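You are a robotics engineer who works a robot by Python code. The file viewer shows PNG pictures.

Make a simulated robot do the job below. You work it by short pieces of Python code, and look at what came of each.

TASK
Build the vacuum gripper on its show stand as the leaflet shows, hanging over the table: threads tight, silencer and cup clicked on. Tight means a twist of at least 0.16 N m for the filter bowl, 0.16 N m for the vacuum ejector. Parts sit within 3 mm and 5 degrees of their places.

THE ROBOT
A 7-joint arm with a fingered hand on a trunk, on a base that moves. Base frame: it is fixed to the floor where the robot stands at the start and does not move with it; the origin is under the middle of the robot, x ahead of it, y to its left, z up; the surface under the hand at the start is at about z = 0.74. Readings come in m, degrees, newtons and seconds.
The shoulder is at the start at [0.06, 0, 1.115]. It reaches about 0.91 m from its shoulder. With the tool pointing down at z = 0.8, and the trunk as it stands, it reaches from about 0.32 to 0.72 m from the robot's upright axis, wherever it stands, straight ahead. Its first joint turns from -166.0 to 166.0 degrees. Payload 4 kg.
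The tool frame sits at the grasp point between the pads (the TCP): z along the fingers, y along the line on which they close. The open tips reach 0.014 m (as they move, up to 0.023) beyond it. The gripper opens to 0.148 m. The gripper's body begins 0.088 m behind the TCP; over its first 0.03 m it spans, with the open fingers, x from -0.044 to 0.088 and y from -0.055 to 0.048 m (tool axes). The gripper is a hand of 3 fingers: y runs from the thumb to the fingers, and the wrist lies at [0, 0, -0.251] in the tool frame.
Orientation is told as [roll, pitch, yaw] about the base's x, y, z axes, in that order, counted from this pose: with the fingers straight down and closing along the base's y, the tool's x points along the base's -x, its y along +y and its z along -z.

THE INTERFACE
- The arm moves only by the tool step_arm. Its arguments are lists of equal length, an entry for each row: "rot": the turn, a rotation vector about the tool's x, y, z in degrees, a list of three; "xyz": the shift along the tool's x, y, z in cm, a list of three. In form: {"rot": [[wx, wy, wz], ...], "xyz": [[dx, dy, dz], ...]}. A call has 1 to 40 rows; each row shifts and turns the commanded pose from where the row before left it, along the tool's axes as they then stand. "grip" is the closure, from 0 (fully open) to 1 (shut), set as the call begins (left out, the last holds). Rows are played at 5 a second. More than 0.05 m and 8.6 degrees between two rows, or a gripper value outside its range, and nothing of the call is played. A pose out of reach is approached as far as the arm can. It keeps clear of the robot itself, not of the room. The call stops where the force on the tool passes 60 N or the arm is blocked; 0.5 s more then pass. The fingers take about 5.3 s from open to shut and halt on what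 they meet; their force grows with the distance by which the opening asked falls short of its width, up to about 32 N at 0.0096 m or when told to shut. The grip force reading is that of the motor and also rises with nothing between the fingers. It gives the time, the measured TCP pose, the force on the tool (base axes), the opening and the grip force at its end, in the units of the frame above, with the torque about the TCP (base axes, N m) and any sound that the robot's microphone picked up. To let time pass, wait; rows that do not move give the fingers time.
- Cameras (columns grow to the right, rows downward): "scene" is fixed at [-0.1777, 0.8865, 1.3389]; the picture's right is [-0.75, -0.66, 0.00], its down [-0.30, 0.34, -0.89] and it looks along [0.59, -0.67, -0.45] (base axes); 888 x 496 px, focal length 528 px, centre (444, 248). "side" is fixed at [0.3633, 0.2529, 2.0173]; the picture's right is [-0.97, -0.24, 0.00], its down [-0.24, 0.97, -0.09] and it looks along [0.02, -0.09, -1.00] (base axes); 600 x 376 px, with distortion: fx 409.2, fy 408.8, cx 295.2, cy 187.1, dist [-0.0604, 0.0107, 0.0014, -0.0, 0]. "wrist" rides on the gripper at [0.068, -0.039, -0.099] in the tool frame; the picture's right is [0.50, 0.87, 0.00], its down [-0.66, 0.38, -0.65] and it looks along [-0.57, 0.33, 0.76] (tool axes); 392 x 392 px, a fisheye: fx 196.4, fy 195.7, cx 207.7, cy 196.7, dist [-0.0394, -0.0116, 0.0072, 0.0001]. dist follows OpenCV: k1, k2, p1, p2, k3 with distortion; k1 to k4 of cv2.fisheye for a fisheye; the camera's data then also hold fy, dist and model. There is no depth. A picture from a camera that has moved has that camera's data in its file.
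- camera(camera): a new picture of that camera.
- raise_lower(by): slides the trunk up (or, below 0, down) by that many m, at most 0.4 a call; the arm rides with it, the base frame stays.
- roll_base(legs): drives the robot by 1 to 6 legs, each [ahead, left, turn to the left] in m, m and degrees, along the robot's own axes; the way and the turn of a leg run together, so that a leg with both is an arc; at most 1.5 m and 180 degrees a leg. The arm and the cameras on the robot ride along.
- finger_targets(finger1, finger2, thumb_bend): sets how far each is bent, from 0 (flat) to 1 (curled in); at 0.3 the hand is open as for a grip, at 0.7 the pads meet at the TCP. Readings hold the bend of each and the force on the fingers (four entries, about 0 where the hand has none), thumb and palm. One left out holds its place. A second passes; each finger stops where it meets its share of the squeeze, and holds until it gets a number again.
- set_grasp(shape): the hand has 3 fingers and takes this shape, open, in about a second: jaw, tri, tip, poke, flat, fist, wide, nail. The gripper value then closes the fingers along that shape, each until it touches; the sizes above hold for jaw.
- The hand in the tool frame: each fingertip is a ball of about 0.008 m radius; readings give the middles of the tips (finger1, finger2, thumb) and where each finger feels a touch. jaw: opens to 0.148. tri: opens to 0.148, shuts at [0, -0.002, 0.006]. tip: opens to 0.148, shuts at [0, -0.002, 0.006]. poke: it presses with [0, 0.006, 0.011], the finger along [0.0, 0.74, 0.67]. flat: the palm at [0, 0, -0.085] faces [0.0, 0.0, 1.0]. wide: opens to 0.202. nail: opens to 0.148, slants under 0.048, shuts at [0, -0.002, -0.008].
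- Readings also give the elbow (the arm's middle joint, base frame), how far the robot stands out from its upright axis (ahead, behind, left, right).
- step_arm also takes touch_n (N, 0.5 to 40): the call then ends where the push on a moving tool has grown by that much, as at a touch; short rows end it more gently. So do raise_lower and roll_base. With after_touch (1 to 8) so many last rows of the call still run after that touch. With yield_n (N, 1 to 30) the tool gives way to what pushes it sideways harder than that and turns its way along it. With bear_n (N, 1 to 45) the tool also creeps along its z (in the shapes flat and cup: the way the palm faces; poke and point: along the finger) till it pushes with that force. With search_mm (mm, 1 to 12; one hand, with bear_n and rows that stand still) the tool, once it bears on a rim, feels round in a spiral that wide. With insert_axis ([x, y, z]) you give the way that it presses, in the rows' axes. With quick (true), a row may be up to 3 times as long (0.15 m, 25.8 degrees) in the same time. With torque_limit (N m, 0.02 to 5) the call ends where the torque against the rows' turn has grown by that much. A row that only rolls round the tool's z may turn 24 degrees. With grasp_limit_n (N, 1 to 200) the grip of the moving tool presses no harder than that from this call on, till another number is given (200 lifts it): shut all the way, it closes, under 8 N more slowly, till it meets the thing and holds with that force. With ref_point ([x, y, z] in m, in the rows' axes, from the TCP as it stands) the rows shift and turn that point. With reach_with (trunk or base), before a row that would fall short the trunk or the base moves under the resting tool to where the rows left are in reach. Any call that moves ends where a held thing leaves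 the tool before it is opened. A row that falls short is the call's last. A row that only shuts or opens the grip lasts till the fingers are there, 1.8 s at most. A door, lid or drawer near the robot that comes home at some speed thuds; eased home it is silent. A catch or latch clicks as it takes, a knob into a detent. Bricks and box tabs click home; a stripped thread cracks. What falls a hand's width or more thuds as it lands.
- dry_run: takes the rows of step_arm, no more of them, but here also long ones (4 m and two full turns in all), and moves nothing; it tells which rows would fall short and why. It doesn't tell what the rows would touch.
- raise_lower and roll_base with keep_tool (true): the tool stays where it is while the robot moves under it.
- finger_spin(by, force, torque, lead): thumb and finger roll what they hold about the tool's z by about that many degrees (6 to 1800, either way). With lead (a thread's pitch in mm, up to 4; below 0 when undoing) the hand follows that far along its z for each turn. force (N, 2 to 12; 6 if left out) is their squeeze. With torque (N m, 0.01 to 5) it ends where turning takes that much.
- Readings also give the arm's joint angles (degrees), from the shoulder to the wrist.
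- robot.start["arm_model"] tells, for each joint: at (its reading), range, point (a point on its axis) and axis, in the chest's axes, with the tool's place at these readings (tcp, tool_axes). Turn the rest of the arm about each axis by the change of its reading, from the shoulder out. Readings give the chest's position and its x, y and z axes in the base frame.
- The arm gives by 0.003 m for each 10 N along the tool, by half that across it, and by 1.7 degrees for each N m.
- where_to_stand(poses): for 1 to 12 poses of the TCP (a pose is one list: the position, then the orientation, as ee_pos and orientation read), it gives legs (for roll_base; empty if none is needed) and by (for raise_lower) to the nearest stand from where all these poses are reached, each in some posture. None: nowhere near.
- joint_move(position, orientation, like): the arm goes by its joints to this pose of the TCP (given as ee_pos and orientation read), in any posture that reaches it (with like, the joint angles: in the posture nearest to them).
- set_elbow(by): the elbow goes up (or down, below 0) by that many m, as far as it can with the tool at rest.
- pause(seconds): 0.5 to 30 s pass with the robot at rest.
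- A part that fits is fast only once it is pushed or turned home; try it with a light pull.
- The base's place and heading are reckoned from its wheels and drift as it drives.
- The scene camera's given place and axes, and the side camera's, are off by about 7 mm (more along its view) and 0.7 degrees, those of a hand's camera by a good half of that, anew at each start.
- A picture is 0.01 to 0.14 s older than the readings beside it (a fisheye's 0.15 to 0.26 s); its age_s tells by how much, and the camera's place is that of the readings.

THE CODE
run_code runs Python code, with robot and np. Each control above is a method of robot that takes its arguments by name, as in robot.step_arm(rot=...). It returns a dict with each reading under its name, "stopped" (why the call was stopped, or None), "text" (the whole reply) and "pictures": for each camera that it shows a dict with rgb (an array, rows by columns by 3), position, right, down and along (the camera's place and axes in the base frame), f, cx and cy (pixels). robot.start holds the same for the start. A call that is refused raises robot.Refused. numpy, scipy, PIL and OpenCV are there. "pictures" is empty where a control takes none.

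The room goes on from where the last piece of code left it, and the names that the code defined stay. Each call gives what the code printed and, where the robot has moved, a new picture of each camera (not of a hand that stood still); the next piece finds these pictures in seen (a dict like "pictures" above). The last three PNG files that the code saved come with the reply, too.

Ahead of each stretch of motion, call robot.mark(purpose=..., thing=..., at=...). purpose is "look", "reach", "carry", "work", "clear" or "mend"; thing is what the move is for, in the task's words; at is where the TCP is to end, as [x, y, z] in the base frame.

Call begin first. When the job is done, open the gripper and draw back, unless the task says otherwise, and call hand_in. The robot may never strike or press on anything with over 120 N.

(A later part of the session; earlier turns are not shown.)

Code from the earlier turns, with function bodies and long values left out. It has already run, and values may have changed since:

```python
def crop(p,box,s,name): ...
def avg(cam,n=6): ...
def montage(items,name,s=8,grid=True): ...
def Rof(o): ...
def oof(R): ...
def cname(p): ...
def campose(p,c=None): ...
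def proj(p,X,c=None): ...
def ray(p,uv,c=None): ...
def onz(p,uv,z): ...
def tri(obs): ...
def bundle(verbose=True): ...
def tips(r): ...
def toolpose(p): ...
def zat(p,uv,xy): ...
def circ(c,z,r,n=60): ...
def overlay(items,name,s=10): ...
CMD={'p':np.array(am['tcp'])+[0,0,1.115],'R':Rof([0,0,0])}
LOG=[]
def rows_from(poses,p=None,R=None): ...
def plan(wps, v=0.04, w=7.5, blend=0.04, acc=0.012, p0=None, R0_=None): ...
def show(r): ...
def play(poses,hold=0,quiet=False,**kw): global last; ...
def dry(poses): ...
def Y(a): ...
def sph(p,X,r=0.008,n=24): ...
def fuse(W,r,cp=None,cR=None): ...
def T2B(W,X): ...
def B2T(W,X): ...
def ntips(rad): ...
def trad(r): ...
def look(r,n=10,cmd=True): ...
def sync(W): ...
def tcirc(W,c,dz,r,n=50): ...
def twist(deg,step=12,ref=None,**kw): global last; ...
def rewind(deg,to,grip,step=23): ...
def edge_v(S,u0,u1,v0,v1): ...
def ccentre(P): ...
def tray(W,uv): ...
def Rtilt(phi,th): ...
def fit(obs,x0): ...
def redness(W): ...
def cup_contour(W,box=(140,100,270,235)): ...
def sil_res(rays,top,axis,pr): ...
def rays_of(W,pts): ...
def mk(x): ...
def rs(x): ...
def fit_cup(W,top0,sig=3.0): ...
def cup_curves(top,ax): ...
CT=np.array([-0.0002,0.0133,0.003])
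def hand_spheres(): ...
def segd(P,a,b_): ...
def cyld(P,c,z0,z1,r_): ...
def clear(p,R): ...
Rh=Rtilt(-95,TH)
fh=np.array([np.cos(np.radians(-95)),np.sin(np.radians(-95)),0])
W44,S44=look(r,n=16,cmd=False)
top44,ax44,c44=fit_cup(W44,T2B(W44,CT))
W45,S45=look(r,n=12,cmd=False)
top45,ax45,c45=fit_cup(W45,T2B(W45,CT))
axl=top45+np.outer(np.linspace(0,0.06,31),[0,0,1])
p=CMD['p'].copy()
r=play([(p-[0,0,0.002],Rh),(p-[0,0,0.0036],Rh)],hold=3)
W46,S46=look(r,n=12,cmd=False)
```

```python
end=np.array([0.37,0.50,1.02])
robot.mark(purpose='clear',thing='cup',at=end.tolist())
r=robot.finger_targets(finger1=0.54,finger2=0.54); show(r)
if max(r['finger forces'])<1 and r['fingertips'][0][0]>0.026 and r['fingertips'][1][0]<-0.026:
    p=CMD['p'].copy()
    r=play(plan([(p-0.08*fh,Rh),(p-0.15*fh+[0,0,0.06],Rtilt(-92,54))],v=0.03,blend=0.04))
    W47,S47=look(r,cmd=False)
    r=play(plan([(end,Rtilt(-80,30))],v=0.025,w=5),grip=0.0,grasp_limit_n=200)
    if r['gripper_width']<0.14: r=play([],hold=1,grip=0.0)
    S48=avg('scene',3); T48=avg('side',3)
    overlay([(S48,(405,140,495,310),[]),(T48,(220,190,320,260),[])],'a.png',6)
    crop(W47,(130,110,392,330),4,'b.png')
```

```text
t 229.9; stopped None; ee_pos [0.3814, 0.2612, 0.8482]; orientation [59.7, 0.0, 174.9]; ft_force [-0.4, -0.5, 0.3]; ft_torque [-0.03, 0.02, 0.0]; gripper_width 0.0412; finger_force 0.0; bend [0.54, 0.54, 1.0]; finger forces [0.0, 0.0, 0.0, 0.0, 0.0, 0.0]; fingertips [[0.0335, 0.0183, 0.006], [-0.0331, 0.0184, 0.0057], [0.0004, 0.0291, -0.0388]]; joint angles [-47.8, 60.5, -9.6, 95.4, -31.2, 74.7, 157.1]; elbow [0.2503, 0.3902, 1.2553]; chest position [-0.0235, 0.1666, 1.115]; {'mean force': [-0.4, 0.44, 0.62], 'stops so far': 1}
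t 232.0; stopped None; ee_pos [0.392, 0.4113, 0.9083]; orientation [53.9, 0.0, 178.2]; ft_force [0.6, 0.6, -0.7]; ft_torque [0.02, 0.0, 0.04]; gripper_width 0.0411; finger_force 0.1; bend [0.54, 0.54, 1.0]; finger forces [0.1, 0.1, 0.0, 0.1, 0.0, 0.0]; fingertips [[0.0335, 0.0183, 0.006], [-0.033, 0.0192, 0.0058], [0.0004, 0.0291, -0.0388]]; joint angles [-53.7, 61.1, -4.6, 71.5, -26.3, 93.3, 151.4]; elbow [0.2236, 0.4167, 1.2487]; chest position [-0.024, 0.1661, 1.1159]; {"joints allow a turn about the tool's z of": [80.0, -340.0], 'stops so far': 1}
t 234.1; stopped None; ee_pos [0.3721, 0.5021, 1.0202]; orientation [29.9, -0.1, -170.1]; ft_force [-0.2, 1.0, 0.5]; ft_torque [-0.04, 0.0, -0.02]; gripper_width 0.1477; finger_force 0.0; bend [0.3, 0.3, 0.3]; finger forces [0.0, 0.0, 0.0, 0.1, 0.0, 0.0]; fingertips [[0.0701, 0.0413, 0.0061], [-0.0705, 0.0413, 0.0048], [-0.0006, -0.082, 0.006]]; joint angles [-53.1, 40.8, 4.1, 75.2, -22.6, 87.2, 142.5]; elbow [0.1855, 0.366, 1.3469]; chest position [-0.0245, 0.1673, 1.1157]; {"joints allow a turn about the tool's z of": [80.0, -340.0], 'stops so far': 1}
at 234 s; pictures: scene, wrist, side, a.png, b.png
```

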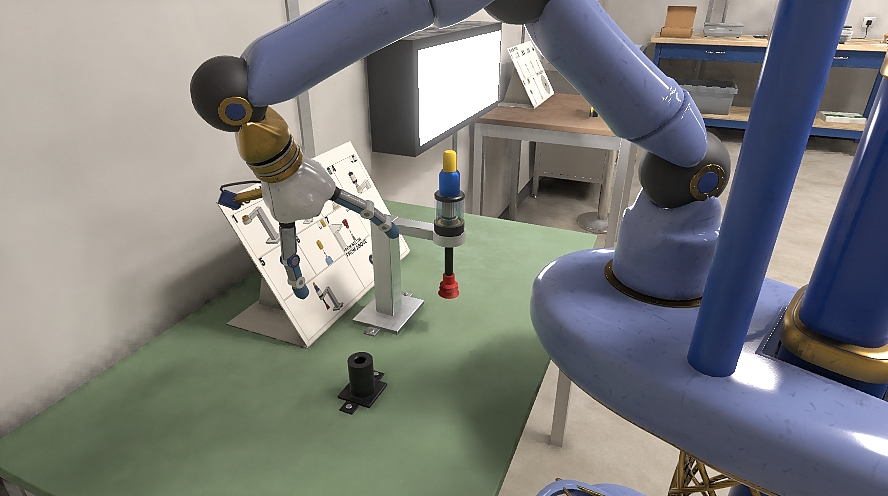

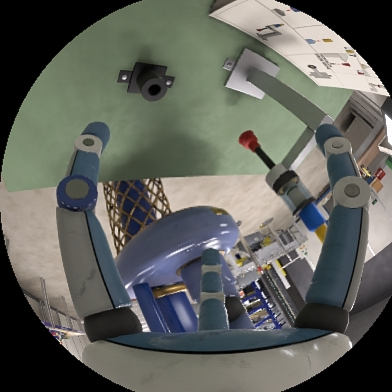

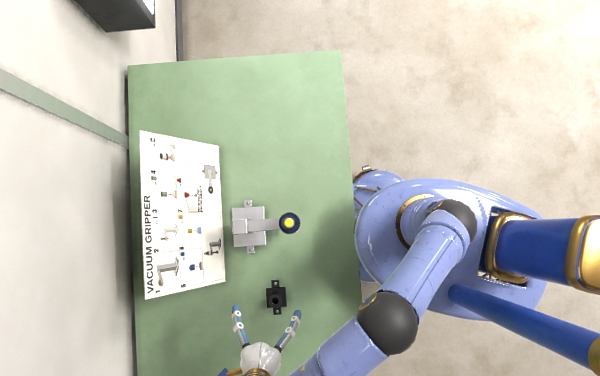

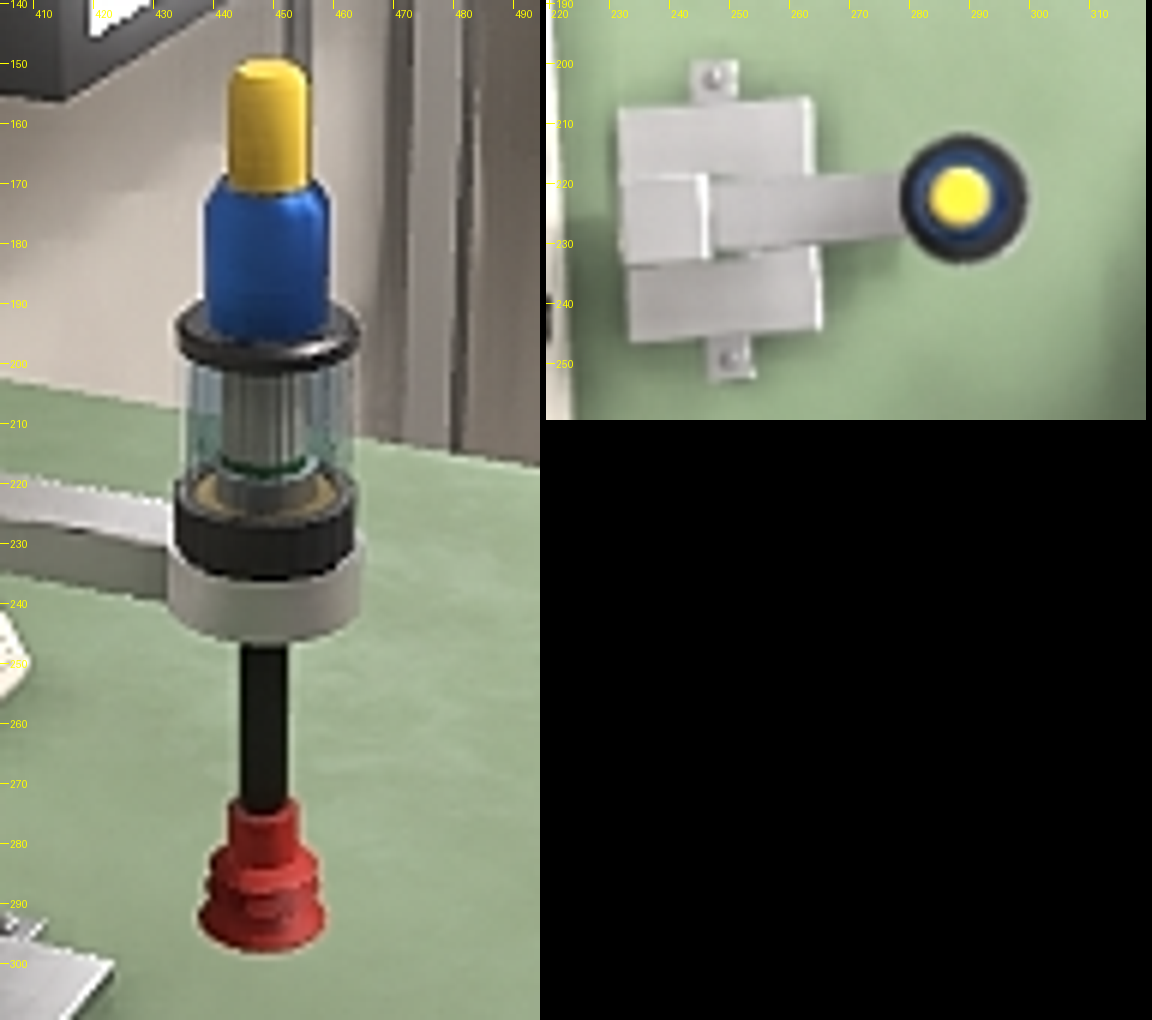

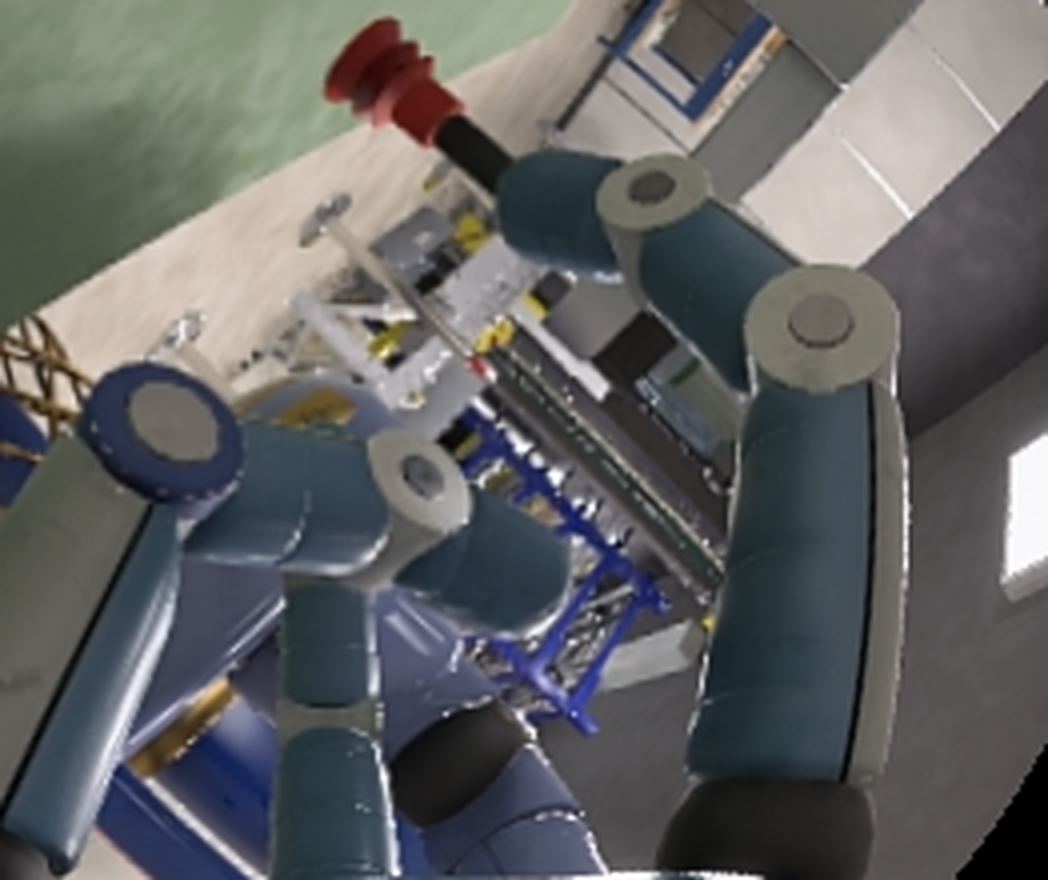

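```python
for r_ in LOG:
    if 'heard' in r_ or r_['stopped']: print(r_['t'],r_.get('heard'),r_['stopped'])
```

```text
16.4 None stopped in row 7: the force on the tool changed by as much as was asked; the commanded pose now lies on the row's line, as far along as the tool got
55.6 None stopped in row 11: the force on the tool changed by as much as was asked; the commanded pose now lies on the row's line, as far along as the tool got
105.6 None stopped in row 7: the torque grew by the amount asked; the commanded pose is now the measured one
126.8 None stopped in row 8: the force on the tool changed by as much as was asked; the commanded pose now lies on the row's line, as far along as the tool got
132.4 None stopped in row 26: the arm was blocked (arm near the robot's body); the commanded pose is now the measured one
182.4 None stopped in row 40: the torque grew by the amount asked; the commanded pose is now the measured one
183.7 None stopped in row 4: the torque grew by the amount asked; the commanded pose is now the measured one
200.2 snap stopped in row 10: the force on the tool changed by as much as was asked; the commanded pose now lies on the row's line, as far along as the tool got
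227.6 snap None
at 234 s; pictures: none, as the robot has not moved
```

Request:
hand_in()

```text
Handed in.
```

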